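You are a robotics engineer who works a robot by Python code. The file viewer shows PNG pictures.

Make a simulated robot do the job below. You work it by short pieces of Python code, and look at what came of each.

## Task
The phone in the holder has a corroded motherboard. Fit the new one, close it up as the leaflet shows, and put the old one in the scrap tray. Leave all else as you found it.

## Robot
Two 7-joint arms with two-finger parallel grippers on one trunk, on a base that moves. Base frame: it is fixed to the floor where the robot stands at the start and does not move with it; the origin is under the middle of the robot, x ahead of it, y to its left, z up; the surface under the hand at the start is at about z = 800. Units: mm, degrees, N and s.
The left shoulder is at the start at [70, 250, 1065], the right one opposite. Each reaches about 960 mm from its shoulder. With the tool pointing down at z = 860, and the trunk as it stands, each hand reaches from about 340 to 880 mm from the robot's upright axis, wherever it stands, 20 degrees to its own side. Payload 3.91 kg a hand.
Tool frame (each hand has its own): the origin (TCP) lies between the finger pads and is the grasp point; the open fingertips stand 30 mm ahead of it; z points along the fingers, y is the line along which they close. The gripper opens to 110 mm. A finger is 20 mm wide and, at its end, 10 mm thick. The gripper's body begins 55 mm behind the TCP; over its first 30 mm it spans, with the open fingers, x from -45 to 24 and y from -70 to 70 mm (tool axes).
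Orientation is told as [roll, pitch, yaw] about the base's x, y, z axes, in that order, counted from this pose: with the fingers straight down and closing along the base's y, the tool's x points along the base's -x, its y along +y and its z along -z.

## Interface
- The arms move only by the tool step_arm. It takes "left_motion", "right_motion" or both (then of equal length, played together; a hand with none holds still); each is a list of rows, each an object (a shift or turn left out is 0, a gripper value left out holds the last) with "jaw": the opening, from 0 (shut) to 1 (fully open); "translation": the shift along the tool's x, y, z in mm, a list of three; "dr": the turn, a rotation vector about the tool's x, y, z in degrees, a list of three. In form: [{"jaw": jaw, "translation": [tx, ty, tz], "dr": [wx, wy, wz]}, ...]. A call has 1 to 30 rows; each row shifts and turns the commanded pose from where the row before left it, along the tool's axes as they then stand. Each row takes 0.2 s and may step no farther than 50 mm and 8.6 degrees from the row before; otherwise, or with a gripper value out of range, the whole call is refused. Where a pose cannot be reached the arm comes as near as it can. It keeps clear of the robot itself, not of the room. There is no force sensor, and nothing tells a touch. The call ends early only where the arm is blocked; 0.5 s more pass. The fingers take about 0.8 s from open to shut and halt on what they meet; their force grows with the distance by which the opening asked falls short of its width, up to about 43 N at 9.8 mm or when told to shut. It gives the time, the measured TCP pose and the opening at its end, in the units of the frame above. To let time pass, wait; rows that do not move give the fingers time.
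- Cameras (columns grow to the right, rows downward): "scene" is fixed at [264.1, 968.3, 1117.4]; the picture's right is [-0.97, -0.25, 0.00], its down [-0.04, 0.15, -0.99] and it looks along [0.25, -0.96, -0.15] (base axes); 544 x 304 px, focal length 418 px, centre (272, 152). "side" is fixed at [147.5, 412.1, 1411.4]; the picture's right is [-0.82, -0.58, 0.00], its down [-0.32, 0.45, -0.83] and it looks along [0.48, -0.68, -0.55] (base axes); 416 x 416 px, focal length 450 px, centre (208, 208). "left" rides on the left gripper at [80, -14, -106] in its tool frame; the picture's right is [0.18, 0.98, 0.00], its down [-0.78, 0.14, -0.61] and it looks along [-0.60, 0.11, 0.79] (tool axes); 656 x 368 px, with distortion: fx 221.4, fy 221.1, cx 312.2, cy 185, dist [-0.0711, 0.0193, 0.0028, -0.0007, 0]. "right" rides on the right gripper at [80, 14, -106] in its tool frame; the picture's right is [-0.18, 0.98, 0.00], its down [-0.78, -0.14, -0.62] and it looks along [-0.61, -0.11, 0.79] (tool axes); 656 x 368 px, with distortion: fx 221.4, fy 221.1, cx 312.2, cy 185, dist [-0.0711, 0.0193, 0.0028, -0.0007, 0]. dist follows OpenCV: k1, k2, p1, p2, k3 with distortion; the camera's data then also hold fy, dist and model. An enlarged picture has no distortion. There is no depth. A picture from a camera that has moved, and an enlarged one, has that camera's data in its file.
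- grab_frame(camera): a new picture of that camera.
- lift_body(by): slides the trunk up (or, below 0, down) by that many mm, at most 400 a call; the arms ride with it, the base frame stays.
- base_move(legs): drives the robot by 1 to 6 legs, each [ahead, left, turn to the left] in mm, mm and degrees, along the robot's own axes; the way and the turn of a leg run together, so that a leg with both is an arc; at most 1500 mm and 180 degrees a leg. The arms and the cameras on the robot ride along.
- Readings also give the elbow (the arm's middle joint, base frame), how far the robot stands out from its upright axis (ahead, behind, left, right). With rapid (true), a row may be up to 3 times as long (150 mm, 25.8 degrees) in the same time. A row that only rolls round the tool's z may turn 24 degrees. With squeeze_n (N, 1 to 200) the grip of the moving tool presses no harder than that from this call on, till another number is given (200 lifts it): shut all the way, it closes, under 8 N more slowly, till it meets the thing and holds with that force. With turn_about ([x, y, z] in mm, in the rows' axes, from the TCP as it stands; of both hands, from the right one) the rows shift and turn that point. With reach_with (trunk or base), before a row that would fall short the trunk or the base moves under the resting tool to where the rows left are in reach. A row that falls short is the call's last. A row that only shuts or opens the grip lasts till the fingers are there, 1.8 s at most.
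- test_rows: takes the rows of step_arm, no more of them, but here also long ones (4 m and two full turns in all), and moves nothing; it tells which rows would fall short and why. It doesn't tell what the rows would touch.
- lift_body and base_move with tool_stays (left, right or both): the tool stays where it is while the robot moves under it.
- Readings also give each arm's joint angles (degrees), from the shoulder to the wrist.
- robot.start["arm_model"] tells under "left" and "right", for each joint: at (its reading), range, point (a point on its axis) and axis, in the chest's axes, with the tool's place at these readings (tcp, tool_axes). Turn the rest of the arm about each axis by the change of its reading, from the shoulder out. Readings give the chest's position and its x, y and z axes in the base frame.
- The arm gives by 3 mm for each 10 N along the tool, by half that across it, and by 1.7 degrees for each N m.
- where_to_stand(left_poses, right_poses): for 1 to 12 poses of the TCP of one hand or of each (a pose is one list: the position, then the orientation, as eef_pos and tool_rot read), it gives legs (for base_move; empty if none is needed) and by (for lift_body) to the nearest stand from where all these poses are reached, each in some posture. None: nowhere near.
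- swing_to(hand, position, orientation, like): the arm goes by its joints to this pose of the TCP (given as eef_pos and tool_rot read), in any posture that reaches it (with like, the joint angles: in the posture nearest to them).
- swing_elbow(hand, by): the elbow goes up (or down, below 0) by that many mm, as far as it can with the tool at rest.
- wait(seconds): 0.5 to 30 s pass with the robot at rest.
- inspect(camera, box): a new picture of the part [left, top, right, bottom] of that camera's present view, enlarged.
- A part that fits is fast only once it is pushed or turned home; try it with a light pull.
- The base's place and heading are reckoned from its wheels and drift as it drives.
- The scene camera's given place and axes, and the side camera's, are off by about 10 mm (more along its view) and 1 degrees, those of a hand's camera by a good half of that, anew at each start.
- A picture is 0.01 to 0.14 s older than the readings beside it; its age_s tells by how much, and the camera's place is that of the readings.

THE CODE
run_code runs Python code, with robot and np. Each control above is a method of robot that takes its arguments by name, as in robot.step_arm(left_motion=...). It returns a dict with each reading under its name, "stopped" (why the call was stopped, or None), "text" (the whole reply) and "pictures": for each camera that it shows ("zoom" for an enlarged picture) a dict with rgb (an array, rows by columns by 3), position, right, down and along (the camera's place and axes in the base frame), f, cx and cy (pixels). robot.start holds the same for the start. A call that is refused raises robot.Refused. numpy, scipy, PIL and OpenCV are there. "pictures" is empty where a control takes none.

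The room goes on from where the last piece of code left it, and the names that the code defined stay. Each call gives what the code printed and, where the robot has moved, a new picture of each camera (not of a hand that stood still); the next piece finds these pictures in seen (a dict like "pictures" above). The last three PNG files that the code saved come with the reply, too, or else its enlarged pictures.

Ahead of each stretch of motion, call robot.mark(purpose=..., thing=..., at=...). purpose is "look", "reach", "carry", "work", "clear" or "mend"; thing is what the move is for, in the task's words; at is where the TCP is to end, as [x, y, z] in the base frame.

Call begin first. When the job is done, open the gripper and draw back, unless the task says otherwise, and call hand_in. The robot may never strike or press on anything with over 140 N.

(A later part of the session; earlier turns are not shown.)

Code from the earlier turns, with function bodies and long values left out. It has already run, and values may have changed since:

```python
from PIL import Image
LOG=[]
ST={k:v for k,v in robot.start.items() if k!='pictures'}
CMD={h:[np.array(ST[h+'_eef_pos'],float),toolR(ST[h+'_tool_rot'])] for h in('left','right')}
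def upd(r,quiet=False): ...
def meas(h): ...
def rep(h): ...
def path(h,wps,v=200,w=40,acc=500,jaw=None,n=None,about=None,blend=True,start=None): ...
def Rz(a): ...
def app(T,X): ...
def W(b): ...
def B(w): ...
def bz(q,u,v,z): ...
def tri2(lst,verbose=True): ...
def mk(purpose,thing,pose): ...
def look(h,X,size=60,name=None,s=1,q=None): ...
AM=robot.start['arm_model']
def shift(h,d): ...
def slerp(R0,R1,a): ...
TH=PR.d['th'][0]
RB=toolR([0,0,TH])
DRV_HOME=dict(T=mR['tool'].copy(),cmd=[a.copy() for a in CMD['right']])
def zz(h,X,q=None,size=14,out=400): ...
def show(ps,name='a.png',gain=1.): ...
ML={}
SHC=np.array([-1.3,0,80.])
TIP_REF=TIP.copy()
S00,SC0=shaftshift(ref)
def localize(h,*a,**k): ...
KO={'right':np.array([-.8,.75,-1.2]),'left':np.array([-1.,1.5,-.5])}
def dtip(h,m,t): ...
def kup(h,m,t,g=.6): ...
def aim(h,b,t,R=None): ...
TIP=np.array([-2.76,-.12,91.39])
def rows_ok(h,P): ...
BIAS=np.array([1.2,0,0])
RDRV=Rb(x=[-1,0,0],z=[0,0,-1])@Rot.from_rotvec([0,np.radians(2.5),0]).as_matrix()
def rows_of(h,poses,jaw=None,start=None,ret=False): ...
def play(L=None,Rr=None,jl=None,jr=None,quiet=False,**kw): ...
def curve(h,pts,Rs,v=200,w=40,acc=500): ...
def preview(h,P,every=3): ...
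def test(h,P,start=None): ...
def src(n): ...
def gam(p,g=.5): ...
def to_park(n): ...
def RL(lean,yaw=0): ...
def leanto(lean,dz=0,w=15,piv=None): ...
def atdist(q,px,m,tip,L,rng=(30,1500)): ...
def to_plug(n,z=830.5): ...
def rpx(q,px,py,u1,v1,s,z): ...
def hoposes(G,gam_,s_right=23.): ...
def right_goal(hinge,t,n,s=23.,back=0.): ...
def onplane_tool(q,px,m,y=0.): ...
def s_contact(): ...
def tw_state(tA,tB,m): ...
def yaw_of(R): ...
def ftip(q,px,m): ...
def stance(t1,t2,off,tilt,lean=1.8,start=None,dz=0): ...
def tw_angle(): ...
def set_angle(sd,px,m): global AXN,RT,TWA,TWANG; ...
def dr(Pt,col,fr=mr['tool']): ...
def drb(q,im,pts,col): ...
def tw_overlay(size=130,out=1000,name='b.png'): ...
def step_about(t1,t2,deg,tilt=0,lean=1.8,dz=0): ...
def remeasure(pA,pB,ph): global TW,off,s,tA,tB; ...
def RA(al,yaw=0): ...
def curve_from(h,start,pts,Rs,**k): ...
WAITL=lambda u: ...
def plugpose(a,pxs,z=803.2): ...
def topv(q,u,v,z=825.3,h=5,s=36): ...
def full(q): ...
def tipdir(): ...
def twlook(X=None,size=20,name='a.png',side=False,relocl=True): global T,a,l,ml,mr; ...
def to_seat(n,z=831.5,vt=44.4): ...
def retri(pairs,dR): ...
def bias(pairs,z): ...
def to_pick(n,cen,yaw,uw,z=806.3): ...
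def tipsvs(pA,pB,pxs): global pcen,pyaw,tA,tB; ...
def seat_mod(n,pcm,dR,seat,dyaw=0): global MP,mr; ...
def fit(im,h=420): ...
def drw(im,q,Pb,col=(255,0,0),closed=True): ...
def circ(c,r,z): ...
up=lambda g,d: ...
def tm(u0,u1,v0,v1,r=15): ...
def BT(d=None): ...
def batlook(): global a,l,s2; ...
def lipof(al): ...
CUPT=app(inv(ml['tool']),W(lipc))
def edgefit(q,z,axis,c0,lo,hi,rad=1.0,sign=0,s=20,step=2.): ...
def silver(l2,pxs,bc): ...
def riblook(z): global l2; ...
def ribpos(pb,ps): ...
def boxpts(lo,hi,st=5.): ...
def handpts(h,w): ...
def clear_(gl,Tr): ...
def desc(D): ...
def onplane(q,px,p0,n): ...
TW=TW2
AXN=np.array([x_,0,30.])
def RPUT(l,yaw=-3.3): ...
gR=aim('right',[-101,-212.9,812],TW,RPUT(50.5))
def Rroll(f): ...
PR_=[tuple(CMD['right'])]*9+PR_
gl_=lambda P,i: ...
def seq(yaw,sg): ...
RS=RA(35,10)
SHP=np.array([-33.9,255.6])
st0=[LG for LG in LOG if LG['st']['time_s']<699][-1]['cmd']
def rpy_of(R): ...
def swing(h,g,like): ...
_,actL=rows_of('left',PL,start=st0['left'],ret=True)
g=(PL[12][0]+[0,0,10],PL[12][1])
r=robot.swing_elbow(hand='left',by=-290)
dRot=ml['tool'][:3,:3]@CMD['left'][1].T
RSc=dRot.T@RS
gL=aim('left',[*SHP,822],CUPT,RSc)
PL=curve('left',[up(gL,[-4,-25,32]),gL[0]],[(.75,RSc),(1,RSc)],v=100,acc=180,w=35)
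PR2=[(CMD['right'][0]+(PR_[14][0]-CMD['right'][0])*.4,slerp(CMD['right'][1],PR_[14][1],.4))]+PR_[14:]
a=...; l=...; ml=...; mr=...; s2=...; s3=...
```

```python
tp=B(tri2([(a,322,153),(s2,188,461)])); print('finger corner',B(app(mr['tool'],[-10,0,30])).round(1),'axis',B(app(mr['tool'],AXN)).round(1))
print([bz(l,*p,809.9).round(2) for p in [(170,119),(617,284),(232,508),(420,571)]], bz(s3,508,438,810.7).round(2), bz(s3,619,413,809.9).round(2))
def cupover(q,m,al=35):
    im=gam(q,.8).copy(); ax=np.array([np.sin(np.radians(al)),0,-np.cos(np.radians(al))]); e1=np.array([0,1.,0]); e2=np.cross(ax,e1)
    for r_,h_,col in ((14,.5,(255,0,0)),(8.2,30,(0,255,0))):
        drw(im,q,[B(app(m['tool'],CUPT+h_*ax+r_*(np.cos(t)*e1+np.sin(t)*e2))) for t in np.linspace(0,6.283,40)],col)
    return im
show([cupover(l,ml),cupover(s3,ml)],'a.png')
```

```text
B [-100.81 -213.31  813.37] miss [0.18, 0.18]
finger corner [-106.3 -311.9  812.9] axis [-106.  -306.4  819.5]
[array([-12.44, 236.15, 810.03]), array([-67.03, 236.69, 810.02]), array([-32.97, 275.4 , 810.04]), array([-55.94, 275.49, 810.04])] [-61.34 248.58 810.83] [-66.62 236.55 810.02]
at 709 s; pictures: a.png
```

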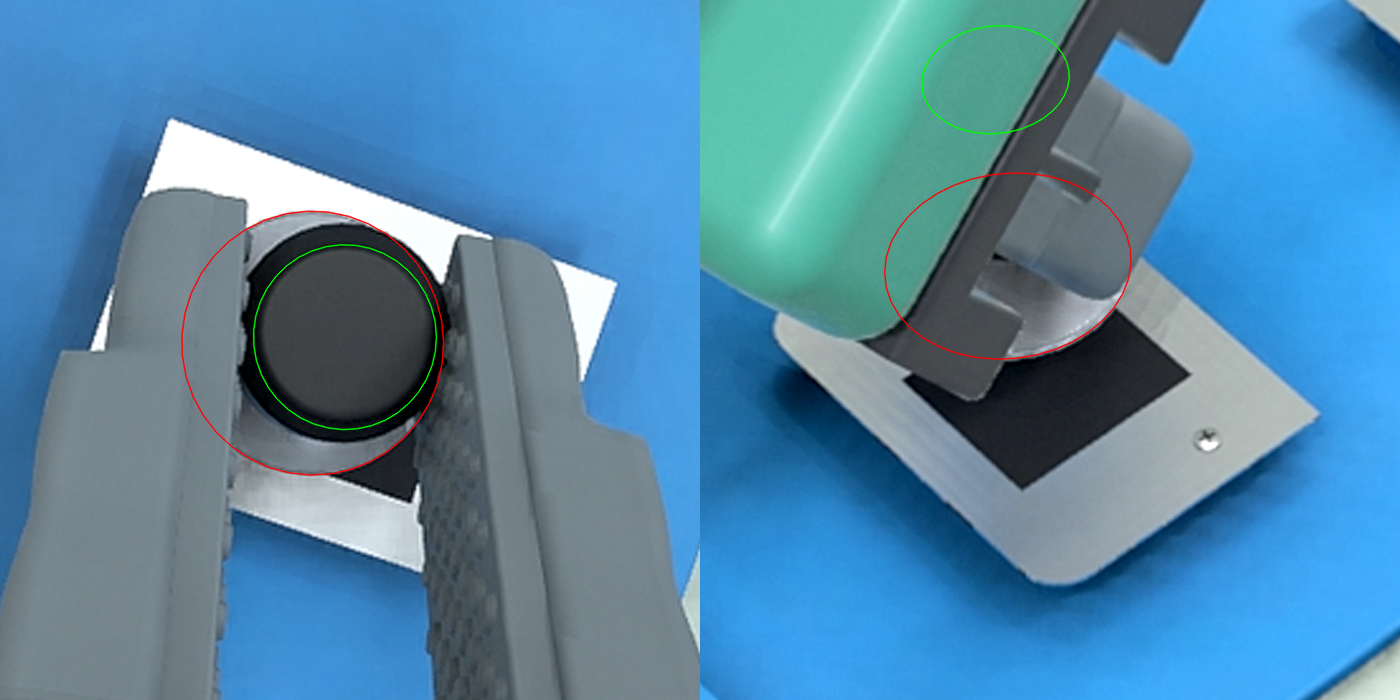

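```python
kup('right',mr,TW,.9); kup('left',ml,CUPT,.9)
gR=aim('right',[-101,-212.9,802.7],TW); gL=aim('left',[-33.8,255.5,809.9-5.0],CUPT)
PR_=path('right',[gR],v=14,acc=40); PL=path('left',[aim('left',[-33.8,255.5,812],CUPT),gL],v=16,acc=40)
mk('carry','tweezers',gR); play(PL,PR_,quiet=True)
mr=localize('right'); ml=localize('left'); print(B(app(mr['tool'],TW)).round(1),B(app(mr['tool'],[-10,0,30])).round(1),B(app(ml['tool'],CUPT)).round(2))
a=zz('right',[-103,-260,806],mr,130,700); s2=zz('side',[-104,-280,812],None,150,700); show([gam(a,.8),gam(s2,.8)],'a.png')
l=zz('left',[-40,254,810],ml,80,700); s3=zz('side',[-40,254,812],None,80,700); show([gam(l,.8),gam(s3,.8)],'b.png')
```

```text
right loc n 14 0 10 med 0.09 None 0.06 sd 0.06 B [-107.53 -326.32  830.83] -cmd [0.96 0.42 2.4 ] [-0.18 -0.06 -0.19]
left loc n 11 0 5 med 0.04 None 0.09 sd 0.05 B [-35.8  268.92 851.32] -cmd [0.33 2.71 5.83] [-0.42 -0.01  0.35]
[-100.5 -211.4  803.8] [-106.5 -309.6  804. ] [-33.28 255.11 810.12]
at 711 s; pictures: scene, right, left, side, a.png, b.png
```

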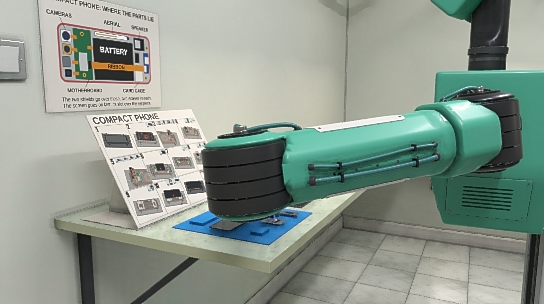

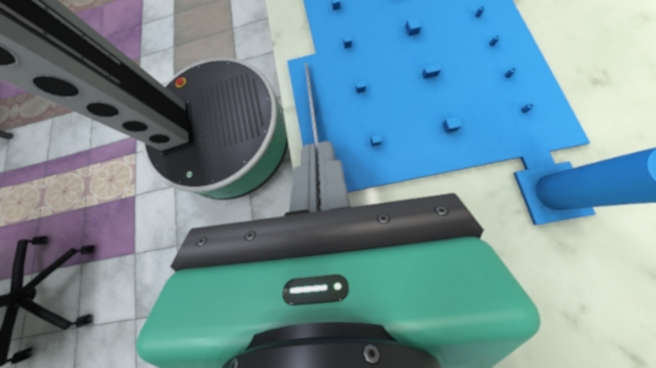

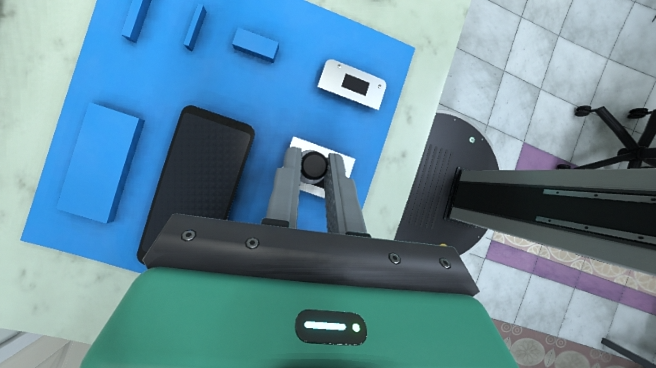

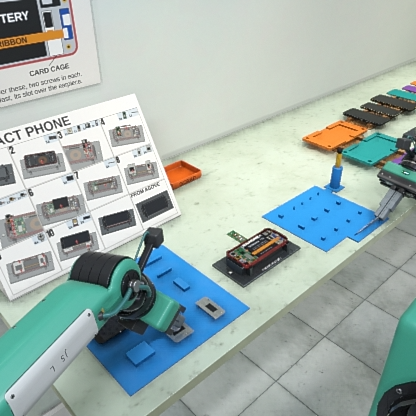

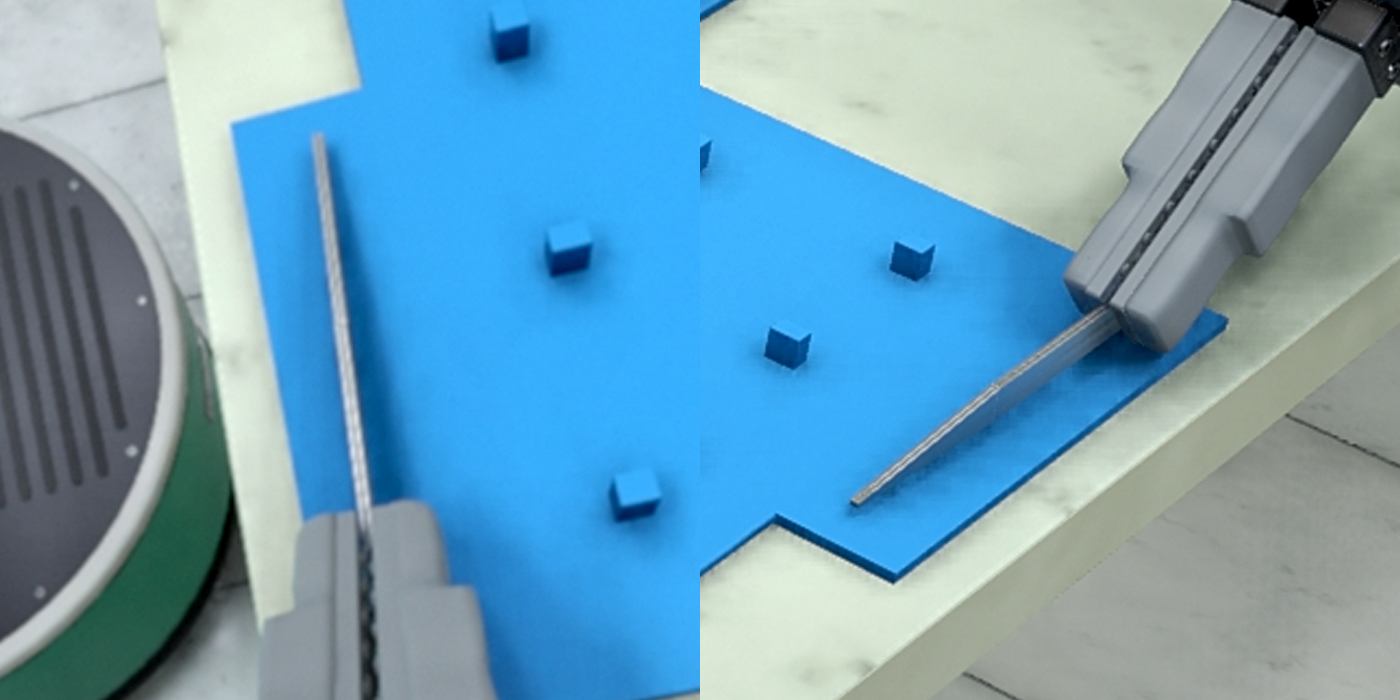

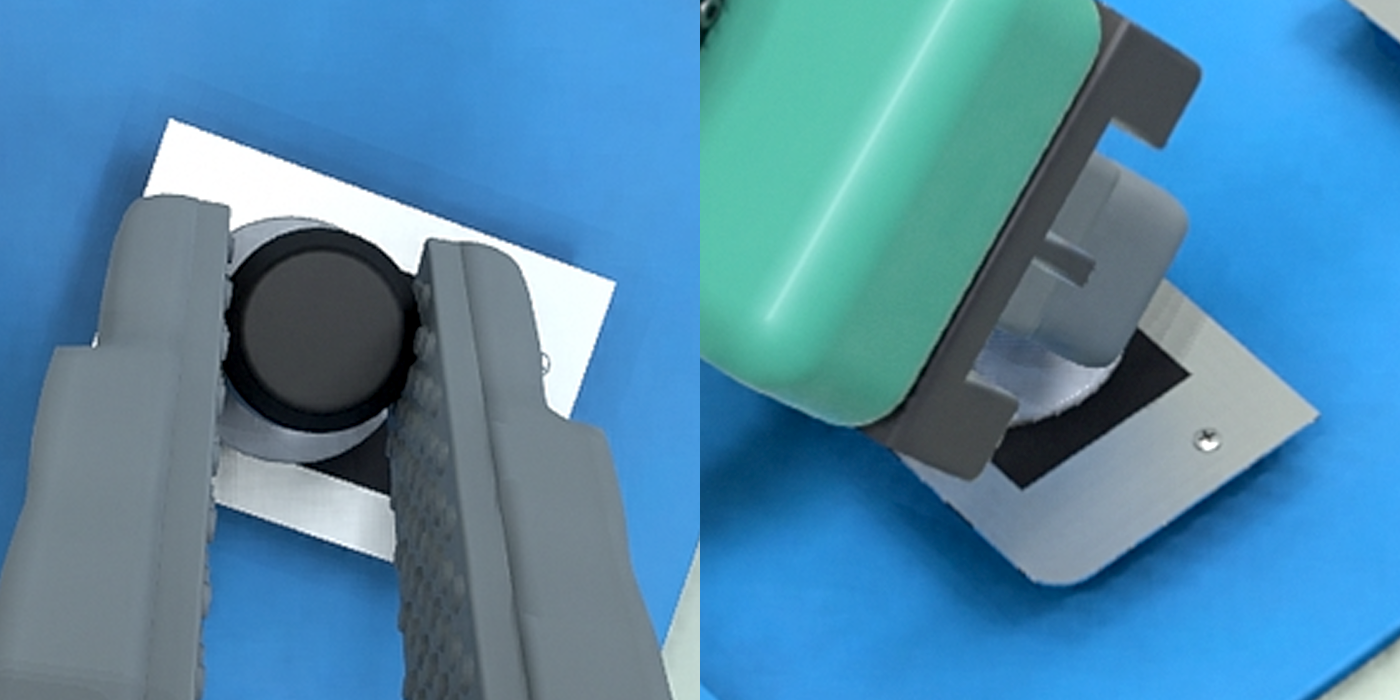

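```python
ims=[]
for c in ['side','scene','left','right']:
    r=robot.grab_frame(camera=c); ims.append(r['pictures'][c]['rgb'])
H=max(i.shape[0] for i in ims)
pad=lambda i:np.pad(i,((0,H-i.shape[0]),(0,0),(0,0)))
top=np.concatenate([pad(ims[0]),pad(ims[1])],1); bot=np.concatenate([pad(ims[2]),pad(ims[3])],1)
top=np.pad(top,((0,0),(0,bot.shape[1]-top.shape[1]),(0,0)))
Image.fromarray(np.concatenate([top,bot],0).astype(np.uint8)).save('a.png')
rep('left');rep('right')
```

```text
left t 711.0 pos [509.8  13.9 850.7] rot [-0.2, 35.4, 88.3] w 18.3 err [ 0.2 -0.5  5.4] [-0.41 -0.05  0.03] q [82.0, 48.7, -89.3, 119.1, -88.1, 53.4, -16.3]
right t 711.0 pos [ 318.3 -552.6  831.5] rot [0.1, 50.3, -105.1] w 0.8 err [-2.8 -0.2  2.9] [-0.17  0.03 -0.45] q [-33.3, 66.8, 35.9, 103.1, -58.8, 88.0, -82.6]
at 711 s; pictures: a.png
```

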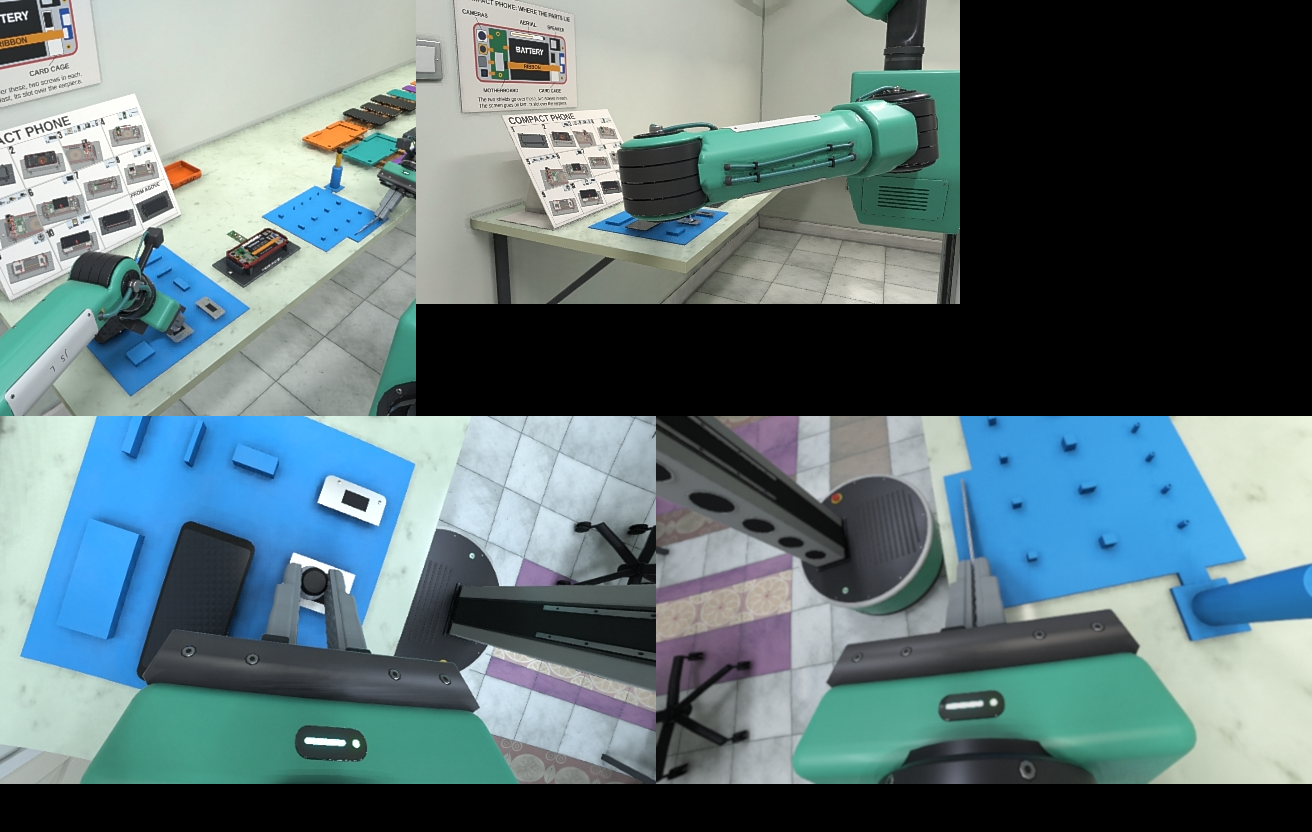

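```python
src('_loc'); 
m=localize('right'); ML['right']=m
print(B(app(m['tool'],TW)), KO, TW)
for t in ([0,0,30],[10,0,30],[-10,0,30]): print(t,B(app(m['tool'],np.array(t,float))).round(2))
a=look('side',[-104,-270,805],200,None); b=look('right',[-104,-270,805],160,None,q=m)
print(a['rgb'].shape,b['rgb'].shape)
Image.fromarray(a['rgb']).resize((832,832),Image.LANCZOS).save('a.png'); Image.fromarray(b['rgb']).save('b.png')
```

```text
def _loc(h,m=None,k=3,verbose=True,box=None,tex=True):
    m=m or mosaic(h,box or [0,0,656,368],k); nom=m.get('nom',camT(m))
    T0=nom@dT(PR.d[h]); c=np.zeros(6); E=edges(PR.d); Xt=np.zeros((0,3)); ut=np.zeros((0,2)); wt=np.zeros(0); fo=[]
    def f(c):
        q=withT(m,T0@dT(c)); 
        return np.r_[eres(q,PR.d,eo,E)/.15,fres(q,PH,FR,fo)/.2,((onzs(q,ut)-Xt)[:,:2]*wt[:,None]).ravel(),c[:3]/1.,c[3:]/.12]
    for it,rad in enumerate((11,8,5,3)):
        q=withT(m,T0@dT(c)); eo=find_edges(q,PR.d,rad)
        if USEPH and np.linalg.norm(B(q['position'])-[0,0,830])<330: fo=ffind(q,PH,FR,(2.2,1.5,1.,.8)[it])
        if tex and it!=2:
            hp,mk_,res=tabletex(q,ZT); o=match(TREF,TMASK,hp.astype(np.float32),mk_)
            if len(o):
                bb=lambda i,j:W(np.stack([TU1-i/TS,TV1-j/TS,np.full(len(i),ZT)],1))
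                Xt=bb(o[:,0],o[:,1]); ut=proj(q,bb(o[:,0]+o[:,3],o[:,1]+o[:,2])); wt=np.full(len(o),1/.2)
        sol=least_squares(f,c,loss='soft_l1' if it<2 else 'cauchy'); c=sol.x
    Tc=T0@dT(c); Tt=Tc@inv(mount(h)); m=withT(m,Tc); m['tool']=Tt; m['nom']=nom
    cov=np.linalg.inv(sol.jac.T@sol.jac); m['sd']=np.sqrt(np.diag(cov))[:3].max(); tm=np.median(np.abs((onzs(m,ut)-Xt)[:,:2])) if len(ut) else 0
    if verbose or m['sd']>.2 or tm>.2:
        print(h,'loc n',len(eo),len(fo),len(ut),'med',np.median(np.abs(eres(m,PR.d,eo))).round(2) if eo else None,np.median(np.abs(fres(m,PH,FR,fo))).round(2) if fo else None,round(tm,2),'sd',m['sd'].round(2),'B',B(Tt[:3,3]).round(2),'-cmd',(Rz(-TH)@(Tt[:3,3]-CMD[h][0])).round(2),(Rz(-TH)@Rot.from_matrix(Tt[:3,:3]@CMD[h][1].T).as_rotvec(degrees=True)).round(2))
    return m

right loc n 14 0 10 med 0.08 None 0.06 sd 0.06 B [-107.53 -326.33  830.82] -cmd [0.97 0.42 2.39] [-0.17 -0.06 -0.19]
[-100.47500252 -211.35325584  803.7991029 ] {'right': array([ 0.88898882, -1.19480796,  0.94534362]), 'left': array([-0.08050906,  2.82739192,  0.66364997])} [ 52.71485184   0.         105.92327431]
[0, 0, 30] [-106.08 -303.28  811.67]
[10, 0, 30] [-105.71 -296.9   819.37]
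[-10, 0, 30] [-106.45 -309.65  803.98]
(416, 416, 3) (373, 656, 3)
at 711 s; pictures: a.png, b.png
```

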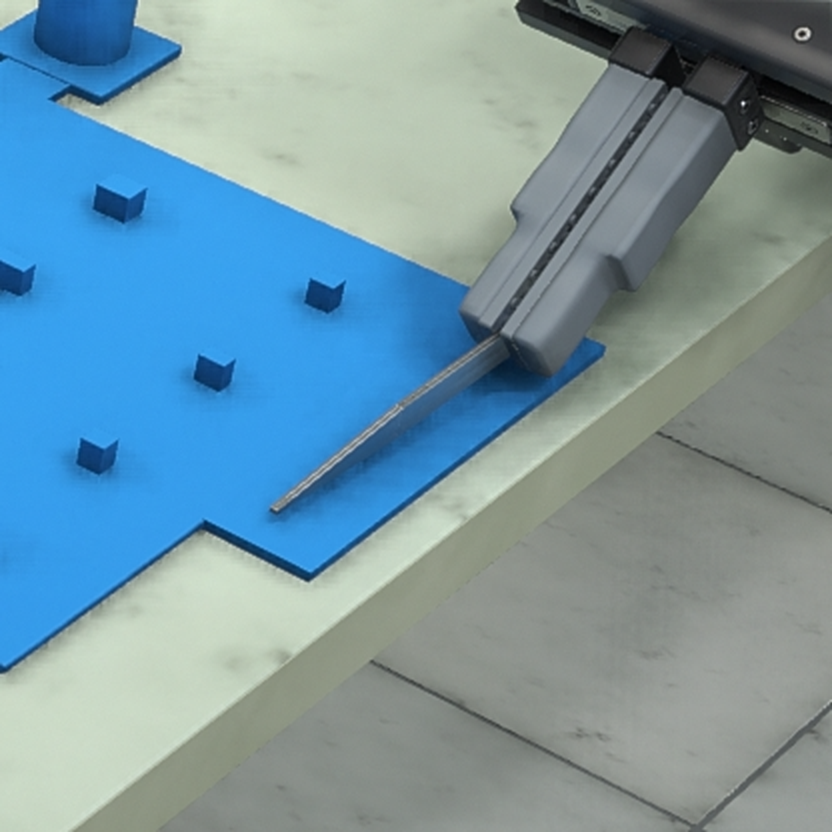

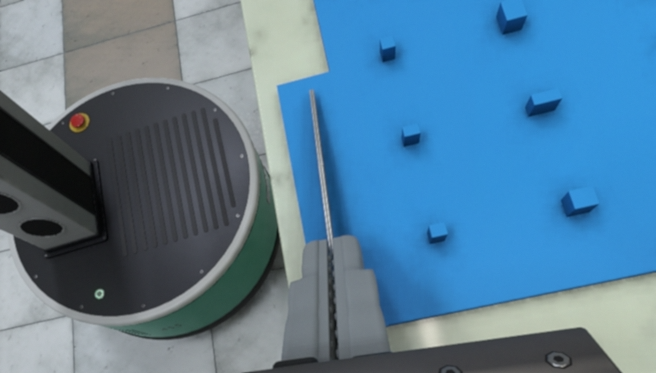

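```python
g=shift('right',[0,0,-1.2]); mk('clear','tweezers',g)
play(Rr=[g,g],jr=[0,5.5])
a=look('side',[-104,-270,805],170,None); m=localize('right'); b=look('right',[-104,-270,805],130,None,q=m)
Image.fromarray(a['rgb']).resize((832,832),Image.LANCZOS).save('a.png'); Image.fromarray(b['rgb']).save('b.png')
```

```text
right t 711.7 pos [ 317.8 -553.5  829.7] rot [0.0, 50.3, -105.1] w 5.8 err [-3.3 -1.1  2.3] [-0.16  0.1  -0.37] q [-33.3, 66.7, 35.9, 103.1, -58.9, 88.1, -82.7]
right loc n 14 0 10 med 0.1 None 0.07 sd 0.06 B [-108.21 -326.77  829.82] -cmd [ 0.28 -0.07  2.6 ] [-0.14 -0.02 -0.19]
at 712 s; pictures: scene, right, side, a.png, b.png
```

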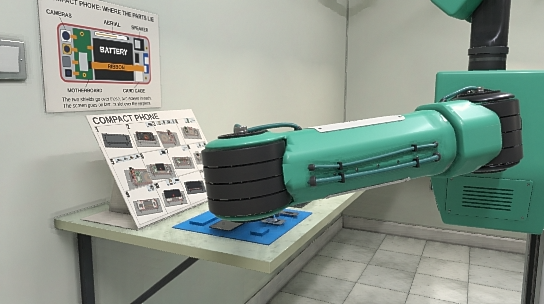

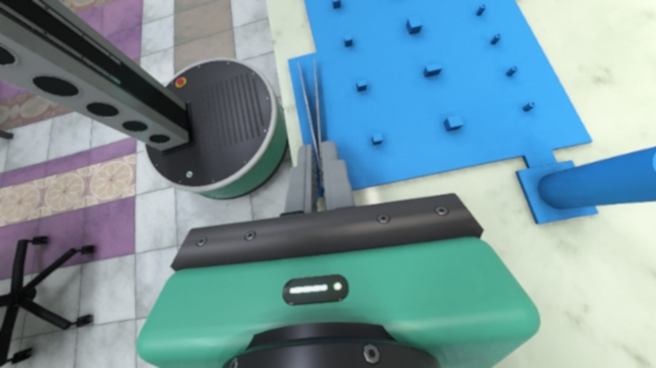

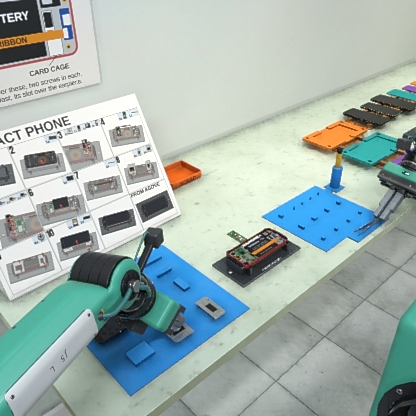

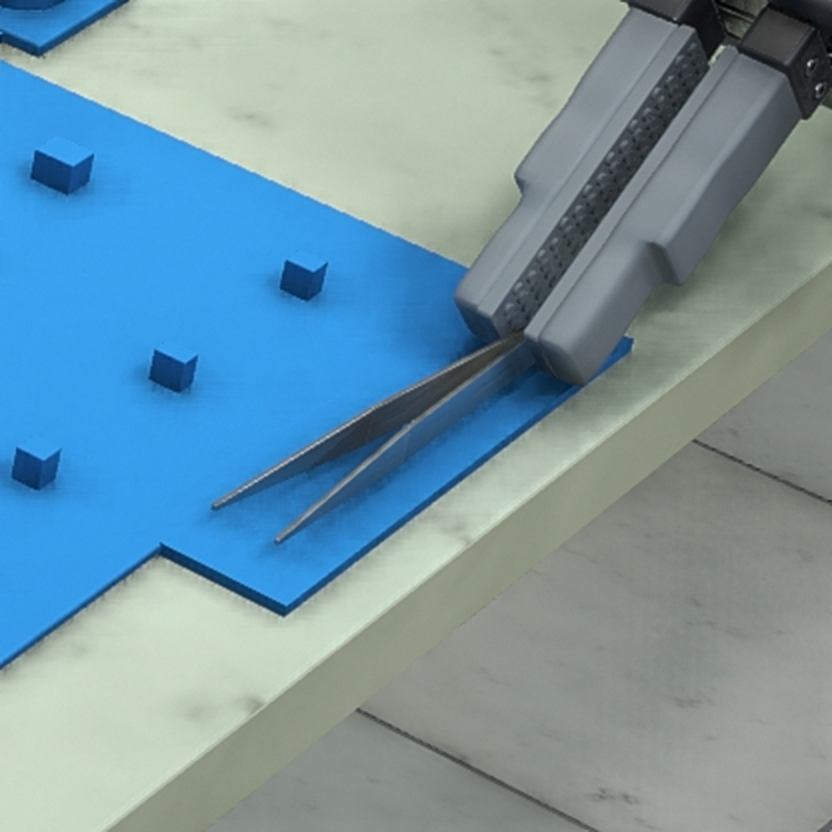

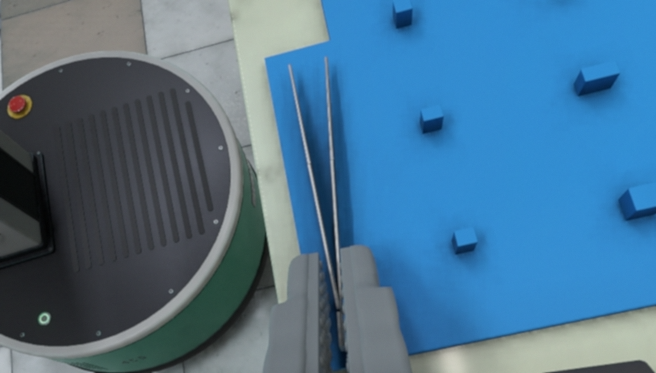

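```python
print(rpy_of(RDRV),rpy_of(RB),DRV_HOME,TIP,TIP_REF,BIAS,SHC,S00,SC0)
for i,l in enumerate(LOG[:75]):
    s=l['st']
    if 'right_eef_pos' in s: print(i,s['time_s'],B(np.array(s['right_eef_pos'],float)).round(1),s['right_tool_rot'],s['right_width'],np.round(s['right_joint angles']).astype(int).tolist(), '| L',B(np.array(s['left_eef_pos'],float)).round(0),s['left_width'])
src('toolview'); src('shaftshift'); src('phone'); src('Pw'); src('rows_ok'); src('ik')
```

```text
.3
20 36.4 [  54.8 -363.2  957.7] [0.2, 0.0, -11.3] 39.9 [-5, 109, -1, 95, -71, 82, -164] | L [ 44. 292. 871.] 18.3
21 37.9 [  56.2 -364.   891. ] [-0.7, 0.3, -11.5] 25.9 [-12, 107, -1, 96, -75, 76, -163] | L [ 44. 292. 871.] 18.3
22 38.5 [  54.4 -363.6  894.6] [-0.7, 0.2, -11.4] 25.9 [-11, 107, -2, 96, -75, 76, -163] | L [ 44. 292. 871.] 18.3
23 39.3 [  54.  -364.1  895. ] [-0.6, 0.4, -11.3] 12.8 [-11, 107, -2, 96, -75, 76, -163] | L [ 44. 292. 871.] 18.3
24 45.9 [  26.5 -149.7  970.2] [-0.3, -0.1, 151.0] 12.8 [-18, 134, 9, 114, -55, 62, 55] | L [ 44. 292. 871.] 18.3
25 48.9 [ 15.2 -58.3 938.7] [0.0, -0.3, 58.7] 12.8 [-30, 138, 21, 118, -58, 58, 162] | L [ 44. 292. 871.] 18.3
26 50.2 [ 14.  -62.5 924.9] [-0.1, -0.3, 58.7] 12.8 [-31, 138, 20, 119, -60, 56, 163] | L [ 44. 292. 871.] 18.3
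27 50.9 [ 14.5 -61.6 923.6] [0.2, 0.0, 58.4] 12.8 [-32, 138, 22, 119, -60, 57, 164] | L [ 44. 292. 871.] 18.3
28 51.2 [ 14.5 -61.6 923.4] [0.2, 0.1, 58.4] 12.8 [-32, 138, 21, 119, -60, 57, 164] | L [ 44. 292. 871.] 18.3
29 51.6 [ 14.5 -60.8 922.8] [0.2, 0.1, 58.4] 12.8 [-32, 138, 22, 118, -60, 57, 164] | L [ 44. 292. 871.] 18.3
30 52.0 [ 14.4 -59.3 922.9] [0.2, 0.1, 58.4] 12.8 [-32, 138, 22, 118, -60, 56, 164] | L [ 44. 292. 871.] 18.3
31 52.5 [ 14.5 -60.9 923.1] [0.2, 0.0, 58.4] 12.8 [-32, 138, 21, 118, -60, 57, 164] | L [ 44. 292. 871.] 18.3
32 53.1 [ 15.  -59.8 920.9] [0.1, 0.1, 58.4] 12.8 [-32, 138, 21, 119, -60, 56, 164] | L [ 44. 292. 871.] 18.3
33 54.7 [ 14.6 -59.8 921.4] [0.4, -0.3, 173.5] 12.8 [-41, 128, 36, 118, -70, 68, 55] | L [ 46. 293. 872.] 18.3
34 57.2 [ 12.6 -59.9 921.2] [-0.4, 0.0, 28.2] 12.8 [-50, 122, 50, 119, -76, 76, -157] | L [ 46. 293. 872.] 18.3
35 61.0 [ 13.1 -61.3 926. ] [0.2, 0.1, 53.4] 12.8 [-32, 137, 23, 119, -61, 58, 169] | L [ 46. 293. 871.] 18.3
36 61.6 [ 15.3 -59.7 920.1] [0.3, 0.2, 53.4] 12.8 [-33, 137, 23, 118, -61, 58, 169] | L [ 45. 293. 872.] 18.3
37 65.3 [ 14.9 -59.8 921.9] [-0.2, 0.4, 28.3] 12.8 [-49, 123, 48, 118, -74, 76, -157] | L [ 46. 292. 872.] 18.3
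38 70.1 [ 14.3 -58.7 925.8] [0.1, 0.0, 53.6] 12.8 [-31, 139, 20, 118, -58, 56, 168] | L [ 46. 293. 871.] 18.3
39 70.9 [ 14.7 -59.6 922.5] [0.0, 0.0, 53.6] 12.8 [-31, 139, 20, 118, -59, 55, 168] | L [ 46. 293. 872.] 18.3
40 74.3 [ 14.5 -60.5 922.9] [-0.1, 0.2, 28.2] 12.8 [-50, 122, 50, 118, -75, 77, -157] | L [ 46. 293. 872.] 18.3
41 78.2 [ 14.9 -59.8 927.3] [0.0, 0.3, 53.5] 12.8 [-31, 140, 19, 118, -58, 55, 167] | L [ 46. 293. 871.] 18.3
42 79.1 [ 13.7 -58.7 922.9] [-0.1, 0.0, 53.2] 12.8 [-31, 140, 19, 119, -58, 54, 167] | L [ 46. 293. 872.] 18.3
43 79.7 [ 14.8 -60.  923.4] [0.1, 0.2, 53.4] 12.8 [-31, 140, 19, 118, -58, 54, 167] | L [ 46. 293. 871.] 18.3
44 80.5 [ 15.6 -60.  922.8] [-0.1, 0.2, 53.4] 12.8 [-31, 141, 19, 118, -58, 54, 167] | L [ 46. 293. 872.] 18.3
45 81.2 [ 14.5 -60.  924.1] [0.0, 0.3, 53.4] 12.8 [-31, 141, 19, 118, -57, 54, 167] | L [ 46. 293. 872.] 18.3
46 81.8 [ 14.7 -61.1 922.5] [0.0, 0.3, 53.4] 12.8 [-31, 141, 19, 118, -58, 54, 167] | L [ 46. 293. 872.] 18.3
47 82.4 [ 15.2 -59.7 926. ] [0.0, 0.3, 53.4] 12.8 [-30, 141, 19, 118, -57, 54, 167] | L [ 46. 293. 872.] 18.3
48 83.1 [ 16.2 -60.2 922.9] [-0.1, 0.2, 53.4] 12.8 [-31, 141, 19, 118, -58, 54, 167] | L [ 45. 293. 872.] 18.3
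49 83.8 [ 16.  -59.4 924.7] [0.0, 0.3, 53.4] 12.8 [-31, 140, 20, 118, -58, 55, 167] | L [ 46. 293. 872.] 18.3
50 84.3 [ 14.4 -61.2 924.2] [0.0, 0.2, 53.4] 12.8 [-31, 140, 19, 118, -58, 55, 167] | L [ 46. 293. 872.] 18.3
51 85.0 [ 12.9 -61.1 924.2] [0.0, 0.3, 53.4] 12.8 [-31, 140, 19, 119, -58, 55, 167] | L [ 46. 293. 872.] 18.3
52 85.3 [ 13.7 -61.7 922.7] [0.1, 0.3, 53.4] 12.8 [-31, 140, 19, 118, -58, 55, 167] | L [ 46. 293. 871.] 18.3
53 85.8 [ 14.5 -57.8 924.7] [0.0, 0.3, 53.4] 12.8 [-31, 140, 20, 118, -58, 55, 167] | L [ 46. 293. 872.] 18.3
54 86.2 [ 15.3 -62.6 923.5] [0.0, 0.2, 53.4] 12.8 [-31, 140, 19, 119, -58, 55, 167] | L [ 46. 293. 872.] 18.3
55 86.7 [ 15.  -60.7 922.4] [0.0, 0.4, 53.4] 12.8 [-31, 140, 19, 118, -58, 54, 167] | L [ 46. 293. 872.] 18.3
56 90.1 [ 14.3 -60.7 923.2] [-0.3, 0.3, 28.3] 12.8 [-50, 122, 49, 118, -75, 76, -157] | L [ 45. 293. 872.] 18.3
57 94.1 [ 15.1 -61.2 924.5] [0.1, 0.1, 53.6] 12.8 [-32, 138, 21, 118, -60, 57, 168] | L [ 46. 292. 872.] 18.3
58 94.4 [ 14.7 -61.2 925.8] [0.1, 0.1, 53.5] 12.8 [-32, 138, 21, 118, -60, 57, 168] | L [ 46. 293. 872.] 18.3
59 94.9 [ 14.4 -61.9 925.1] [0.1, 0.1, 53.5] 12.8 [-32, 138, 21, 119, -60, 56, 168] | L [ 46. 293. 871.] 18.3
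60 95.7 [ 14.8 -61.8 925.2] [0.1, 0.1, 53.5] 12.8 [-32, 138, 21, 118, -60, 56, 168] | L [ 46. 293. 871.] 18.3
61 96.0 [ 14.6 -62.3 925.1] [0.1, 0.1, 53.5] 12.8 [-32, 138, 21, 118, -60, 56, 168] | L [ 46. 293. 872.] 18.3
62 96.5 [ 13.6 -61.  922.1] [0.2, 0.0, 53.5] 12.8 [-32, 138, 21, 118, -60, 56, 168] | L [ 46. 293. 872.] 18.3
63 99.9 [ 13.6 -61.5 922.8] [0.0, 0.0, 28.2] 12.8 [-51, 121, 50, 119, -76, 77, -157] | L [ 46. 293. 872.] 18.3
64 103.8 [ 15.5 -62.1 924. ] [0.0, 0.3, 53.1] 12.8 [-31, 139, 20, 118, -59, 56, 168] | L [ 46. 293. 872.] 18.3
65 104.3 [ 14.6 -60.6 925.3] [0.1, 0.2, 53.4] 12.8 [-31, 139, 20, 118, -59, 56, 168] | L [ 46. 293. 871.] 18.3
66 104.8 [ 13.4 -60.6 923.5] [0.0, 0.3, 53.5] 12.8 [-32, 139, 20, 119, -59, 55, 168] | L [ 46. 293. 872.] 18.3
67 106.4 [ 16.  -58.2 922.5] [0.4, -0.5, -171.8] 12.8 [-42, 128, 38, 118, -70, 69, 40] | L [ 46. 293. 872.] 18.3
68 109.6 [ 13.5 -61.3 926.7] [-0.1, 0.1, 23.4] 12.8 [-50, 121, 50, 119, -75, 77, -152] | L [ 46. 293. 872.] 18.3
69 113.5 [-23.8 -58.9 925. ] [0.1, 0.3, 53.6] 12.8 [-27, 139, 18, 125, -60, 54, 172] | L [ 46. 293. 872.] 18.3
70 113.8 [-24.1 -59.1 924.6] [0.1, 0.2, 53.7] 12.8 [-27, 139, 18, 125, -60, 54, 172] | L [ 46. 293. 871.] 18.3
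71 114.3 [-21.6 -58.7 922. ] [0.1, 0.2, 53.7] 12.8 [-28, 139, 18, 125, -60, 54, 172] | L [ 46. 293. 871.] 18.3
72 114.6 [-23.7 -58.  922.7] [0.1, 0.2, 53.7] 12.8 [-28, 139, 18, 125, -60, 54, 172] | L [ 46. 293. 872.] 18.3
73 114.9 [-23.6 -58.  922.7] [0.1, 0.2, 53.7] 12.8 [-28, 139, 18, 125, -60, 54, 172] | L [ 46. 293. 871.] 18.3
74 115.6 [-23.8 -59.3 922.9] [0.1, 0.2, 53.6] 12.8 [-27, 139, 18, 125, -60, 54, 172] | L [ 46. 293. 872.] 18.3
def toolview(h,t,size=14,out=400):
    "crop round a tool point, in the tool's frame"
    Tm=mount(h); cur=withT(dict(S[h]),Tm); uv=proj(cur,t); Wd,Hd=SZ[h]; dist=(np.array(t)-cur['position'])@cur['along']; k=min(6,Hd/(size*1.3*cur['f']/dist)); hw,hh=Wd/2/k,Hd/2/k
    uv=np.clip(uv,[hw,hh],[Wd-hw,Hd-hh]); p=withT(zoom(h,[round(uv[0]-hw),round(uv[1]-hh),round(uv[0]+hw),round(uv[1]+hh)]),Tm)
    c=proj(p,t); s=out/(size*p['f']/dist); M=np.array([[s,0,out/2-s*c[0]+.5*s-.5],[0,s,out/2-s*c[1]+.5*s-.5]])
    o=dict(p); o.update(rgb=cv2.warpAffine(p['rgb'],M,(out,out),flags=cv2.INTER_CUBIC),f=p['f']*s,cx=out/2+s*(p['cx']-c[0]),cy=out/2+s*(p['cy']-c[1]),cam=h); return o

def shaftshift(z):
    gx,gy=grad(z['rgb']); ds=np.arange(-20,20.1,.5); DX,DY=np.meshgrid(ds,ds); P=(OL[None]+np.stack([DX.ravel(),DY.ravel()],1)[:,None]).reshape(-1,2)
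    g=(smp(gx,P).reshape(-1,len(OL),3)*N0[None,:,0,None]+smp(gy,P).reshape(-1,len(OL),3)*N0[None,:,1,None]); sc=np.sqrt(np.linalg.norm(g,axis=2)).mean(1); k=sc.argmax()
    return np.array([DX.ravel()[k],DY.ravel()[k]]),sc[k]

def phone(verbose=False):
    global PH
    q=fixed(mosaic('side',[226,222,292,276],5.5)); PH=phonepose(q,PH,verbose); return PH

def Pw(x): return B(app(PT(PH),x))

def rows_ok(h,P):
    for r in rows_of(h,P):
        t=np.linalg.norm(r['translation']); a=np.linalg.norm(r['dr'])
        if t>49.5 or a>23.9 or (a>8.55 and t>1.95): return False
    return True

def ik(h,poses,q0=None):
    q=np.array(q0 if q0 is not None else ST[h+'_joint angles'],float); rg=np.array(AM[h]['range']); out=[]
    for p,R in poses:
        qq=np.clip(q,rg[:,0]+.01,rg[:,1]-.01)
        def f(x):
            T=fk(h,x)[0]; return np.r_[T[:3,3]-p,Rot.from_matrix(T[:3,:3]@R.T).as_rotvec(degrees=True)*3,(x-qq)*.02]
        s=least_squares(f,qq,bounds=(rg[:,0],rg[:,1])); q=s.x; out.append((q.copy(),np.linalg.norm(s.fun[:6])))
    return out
at 712 s; pictures: none, as the robot has not moved
```

```python
print(rpy_of(RDRV),rpy_of(RB),DRV_HOME,TIP,TIP_REF,BIAS,SHC,S00,SC0)
idx=[i for i,l in enumerate(LOG) if 'right_width' in l['st'] and 12.5<l['st']['right_width']<13.1]
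print(idx[0],idx[-1],len(idx))
last=max(i for i in idx if i<260)
for i in list(range(17,25))+list(range(last-10,last+5)):
    s=LOG[i]['st']
    print(i,s['time_s'],B(np.array(s['right_eef_pos'],float)).round(1),s['right_tool_rot'],s['right_width'],np.round(s['right_joint angles']).astype(int).tolist(), '| L',B(np.array(s['left_eef_pos'],float)).round(0),s['left_tool_rot'], s.get('chest_pos',s.get('chest')))
print([k for k in ST.keys()]); print({k:ST[k] for k in ST if 'chest' in k or 'base' in k})
print(AM['right']['range'])
```

```text
[0.0, 2.5, -11.43] [0.0, 0.0, -11.43] {'T': array([[  -0.98044651,    0.1965208 ,   -0.01020893,  473.84239827],
       [   0.19661727,    0.98043429,   -0.00949992, -621.12210861],
       [   0.00814225,   -0.01132141,   -0.99990276,  893.94612128],
       [   0.        ,    0.        ,    0.        ,    1.        ]]), 'cmd': [array([ 473.1595427 , -622.40057634,  892.81061577]), array([[-0.98010661,  0.19830492, -0.00813543],
       [ 0.19837342,  0.98008781, -0.00871078],
       [ 0.00624604, -0.01015134, -0.99992897]])]} [-4.06362679 -0.14       91.39      ] [-1.48 -0.14 91.39] [1.2 0.  0. ] [-1.3  0.  80. ] [-0.5 -1. ] 8.627679
23 161 139
17 29.1 [ -1.4 -36.7 845. ] [0.2, 60.2, -101.6] 80.0 [-50, 109, 22, 116, -9, 34, -105] | L [ 46. 299. 863.] [6.5, -0.2, -11.2] None
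18 31.2 [ -1.7 -36.9 844.8] [0.2, 60.3, -101.6] 80.0 [-51, 109, 22, 116, -8, 34, -105] | L [ 45. 292. 857.] [14.8, -0.1, -11.3] None
19 32.3 [ -1.3 -36.7 844.8] [0.1, 60.2, -101.6] 80.0 [-50, 110, 21, 116, -7, 34, -106] | L [ 45. 292. 871.] [14.6, -0.1, -11.3] None
20 36.4 [  54.8 -363.2  957.7] [0.2, 0.0, -11.3] 39.9 [-5, 109, -1, 95, -71, 82, -164] | L [ 44. 292. 871.] [14.6, -0.1, -11.3] None
21 37.9 [  56.2 -364.   891. ] [-0.7, 0.3, -11.5] 25.9 [-12, 107, -1, 96, -75, 76, -163] | L [ 44. 292. 871.] [14.6, -0.1, -11.3] None
22 38.5 [  54.4 -363.6  894.6] [-0.7, 0.2, -11.4] 25.9 [-11, 107, -2, 96, -75, 76, -163] | L [ 44. 292. 871.] [14.6, -0.1, -11.3] None
23 39.3 [  54.  -364.1  895. ] [-0.6, 0.4, -11.3] 12.8 [-11, 107, -2, 96, -75, 76, -163] | L [ 44. 292. 871.] [14.6, -0.1, -11.3] None
24 45.9 [  26.5 -149.7  970.2] [-0.3, -0.1, 151.0] 12.8 [-18, 134, 9, 114, -55, 62, 55] | L [ 44. 292. 871.] [14.6, -0.1, -11.3] None
151 236.4 [ 19.8  34.1 922.6] [0.0, 0.2, 47.7] 12.8 [-58, 134, 59, 115, -74, 75, -167] | L [ 46. 293. 872.] [14.6, 0.1, -11.3] None
152 240.2 [ 20.6  32.8 924.9] [0.1, 0.1, 69.7] 12.8 [-43, 144, 38, 115, -61, 60, 164] | L [ 46. 293. 871.] [14.6, 0.1, -11.3] None
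153 240.5 [ 21.   32.8 925.2] [0.2, 0.1, 69.6] 12.8 [-43, 144, 38, 115, -61, 60, 164] | L [ 46. 293. 871.] [14.6, 0.1, -11.3] None
154 241.0 [ 21.4  33.5 922.4] [0.2, 0.1, 69.6] 12.8 [-44, 144, 38, 115, -62, 59, 164] | L [ 46. 293. 872.] [14.6, 0.1, -11.3] None
155 243.0 [ 22.2  41.5 922. ] [-0.2, -0.5, -110.4] 12.8 [-56, 136, 56, 114, -72, 73, -9] | L [ 46. 293. 872.] [14.6, 0.1, -11.3] None
156 243.8 [ 21.8  40.6 930.1] [-0.1, -0.3, -110.6] 12.8 [-56, 136, 56, 114, -71, 73, -10] | L [ 46. 293. 872.] [14.6, 0.1, -11.3] None
157 247.4 [  50.9 -364.2  962.9] [0.1, 2.4, -11.8] 12.8 [-39, 94, 49, 94, -85, 102, -160] | L [ -3.  43. 881.] [0.2, -0.1, -11.5] None
158 248.4 [  50.  -364.   963.1] [0.1, 2.3, -11.9] 12.8 [-39, 94, 49, 94, -85, 101, -160] | L [ -1.  45. 873.] [0.2, -0.2, -11.5] None
159 249.5 [  50.2 -365.3  962.2] [0.0, 2.4, -11.9] 12.8 [-39, 94, 49, 94, -85, 102, -160] | L [ -1.  45. 877.] [0.3, -0.1, -11.5] None
160 251.2 [  54.2 -369.6  925.3] [2.7, 2.2, -11.7] 12.8 [-41, 93, 46, 93, -84, 96, -162] | L [ -3.  44. 875.] [0.1, 0.0, -11.5] None
161 253.2 [  54.  -364.3  893.5] [-0.1, 2.7, -11.4] 12.8 [-46, 94, 46, 94, -86, 93, -161] | L [ -3.  44. 875.] [0.1, 0.0, -11.5] None
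162 253.8 [  55.6 -363.8  895.2] [0.0, 2.8, -11.4] 30.2 [-46, 94, 46, 94, -86, 93, -161] | L [ -3.  44. 875.] [-0.1, -0.2, -11.6] None
163 258.1 [  0.1 -23.7 858.6] [-0.3, 56.0, -101.6] 81.8 [-55, 107, 32, 117, -26, 34, -86] | L [ -3.  44. 875.] [0.0, -0.2, -11.6] None
164 259.2 [  0.6  -3.7 848.8] [-0.4, 56.1, -101.8] 70.1 [-56, 112, 31, 118, -20, 30, -91] | L [ -3.  44. 875.] [0.0, -0.2, -11.6] None
165 260.0 [  0.1  -4.4 849.5] [-0.6, 55.9, -101.8] 58.5 [-56, 112, 31, 118, -20, 30, -91] | L [ -3.  44. 875.] [0.0, -0.2, -11.6] None
['stopped', 'text', 'time_s', 'left_eef_pos', 'left_tool_rot', 'left_width', 'left_joint angles', 'left_elbow', 'right_eef_pos', 'right_tool_rot', 'right_width', 'right_joint angles', 'right_elbow', 'trunk travel left (down, up)', 'robot x, y, heading', 'stands out', 'chest position', 'chest axes', 'arm_model', "left joints allow a turn about the tool's z of", "right joints allow a turn about the tool's z of", 'left hand out of reach, approached as far as the arm can']
{'chest position': [2.0, -1.7, 1062.8], 'chest axes': [[0.9902, -0.14, -0.0015], [0.14, 0.9902, 0.0011], [0.0013, -0.0013, 1.0]]}
[[-66.0, 170.0], [-23.0, 147.0], [-147.0, 147.0], [2.0, 144.0], [-164.0, 164.0], [-115.0, 115.0], [-172.0, 172.0]]
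at 712 s; pictures: none, as the robot has not moved
```

```python
h='right'
p0=CMD[h][0]; R0=CMD[h][1]
gT=(W([54.8,-364.0,960]),RB)
P1=path(h,[(p0,R0)],n=2)+path(h,[(up(CMD[h],[0,-6,28]),R0)],v=60)
keep=CMD[h]; CMD[h]=list(P1[-1])
P2=curve(h,[W([-108,-340,930]),W([-40,-360,985]),W([54.8,-364,975]),gT[0]],[(0.08,R0),(0.85,RB),(1,RB)],v=200,w=36)
CMD[h]=keep
P=P1[1:]+P2; print(len(P),rows_ok(h,P)); preview(h,P,3)
a=look('side',[54.8,-364.4,865],130,None); Image.fromarray(a['rgb']).resize((832,832),Image.LANCZOS).save('a.png')
```

```text
22 True
every row is in reach
[-32.  68.  33. 102. -58.  87. -84.] 0.0 [-108. -327.  827.] [[-487.0, -472.0, 935.0], [-117.0, -473.0, 948.0]]
[-32.  68.  37. 102. -57.  90. -82.] 0.0 [-108. -333.  855.] [[-486.0, -474.0, 940.0], [-117.0, -479.0, 976.0]]
[-31.  73.  40. 102. -57.  96. -86.] 0.0 [-108. -337.  897.] [[-467.0, -482.0, 963.0], [-103.0, -474.0, 1029.0]]
[ -28.   82.   39.  101.  -58.  101. -102.] 0.0 [ -95. -343.  936.] [[-432.0, -492.0, 1018.0], [-70.0, -455.0, 1088.0]]
[ -29.   93.   37.   97.  -60.  101. -120.] 0.0 [ -66. -352.  964.] [[-396.0, -491.0, 1084.0], [-34.0, -431.0, 1134.0]]
[ -32.  102.   38.   95.  -65.   98. -139.] 0.0 [ -28. -359.  980.] [[-363.0, -479.0, 1133.0], [-2.0, -403.0, 1163.0]]
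[ -36.  108.   38.   94.  -72.   92. -156.] 0.0 [  13. -362.  979.] [[-337.0, -466.0, 1162.0], [22.0, -373.0, 1169.0]]
[ -42.  113.   39.   89.  -73.   85. -164.] 0.0 [  55. -364.  960.] [[-305.0, -451.0, 1176.0], [55.0, -364.0, 1150.0]]
at 712 s; pictures: scene, side, a.png
```

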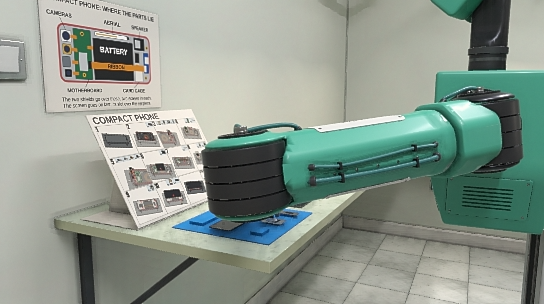

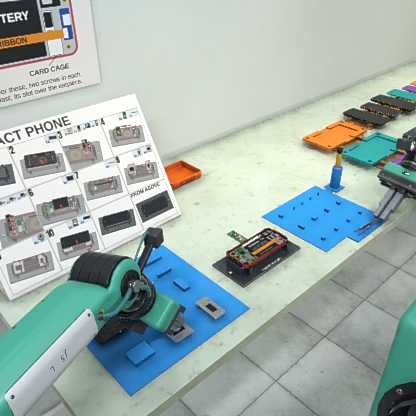

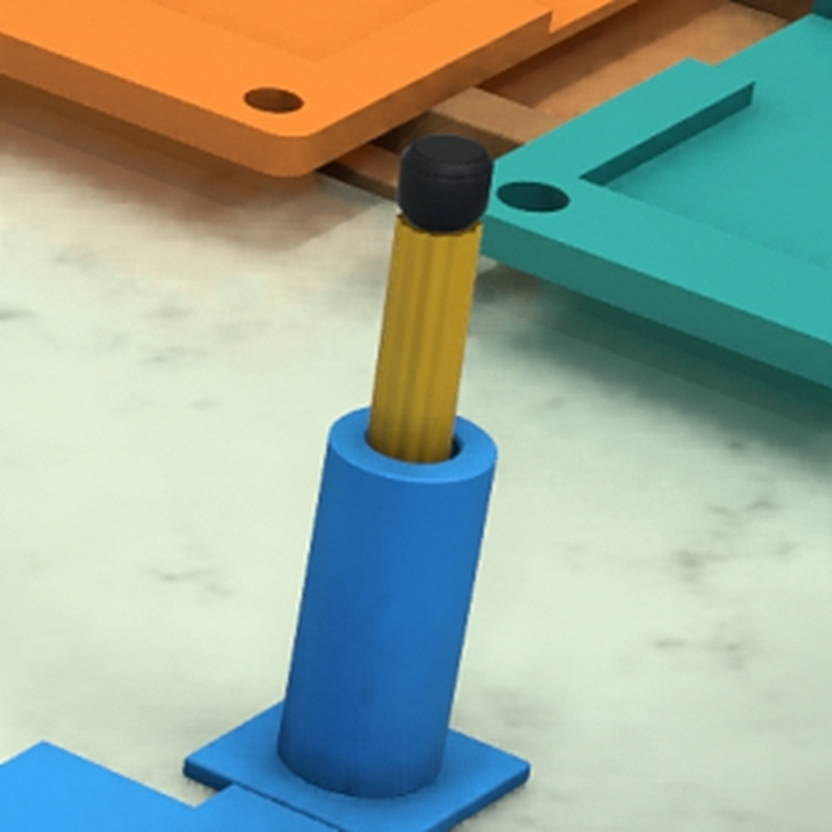

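```python
h='right'
mk('clear','tweezers',P1[-1])
play(Rr=P1,jr=[16,16]+[16]*(len(P1)-2),quiet=True)
a=look('side',[-104,-270,805],170,None)
mk('reach','screwdriver',gT)
play(Rr=P2,jr=list(np.linspace(16,32,len(P2))))
m=localize('right'); b=zz('right',[54.8,-364.4,890],m,70,600)
a=look('side',[-104,-270,805],170,None); c=look('side',[54.8,-364.4,885],130,None)
show([a,c],'a.png'); Image.fromarray(b['rgb']).save('b.png')
```

```text
right t 717.8 pos [ 470.3 -624.4  961.1] rot [-0.3, -0.1, -11.6] w 31.8 err [-3.5 -3.2  0.9] [-0.29 -0.05 -0.17] q [-40.7, 111.7, 38.0, 90.3, -74.1, 85.3, -162.9]
right loc n 7 0 148 med 0.02 None 0.07 sd 0.07 B [  54.47 -363.94  961.61] -cmd [-0.28  0.05  1.57] [-0.4   0.01  0.1 ]
at 718 s; pictures: scene, right, side, a.png, b.png
```

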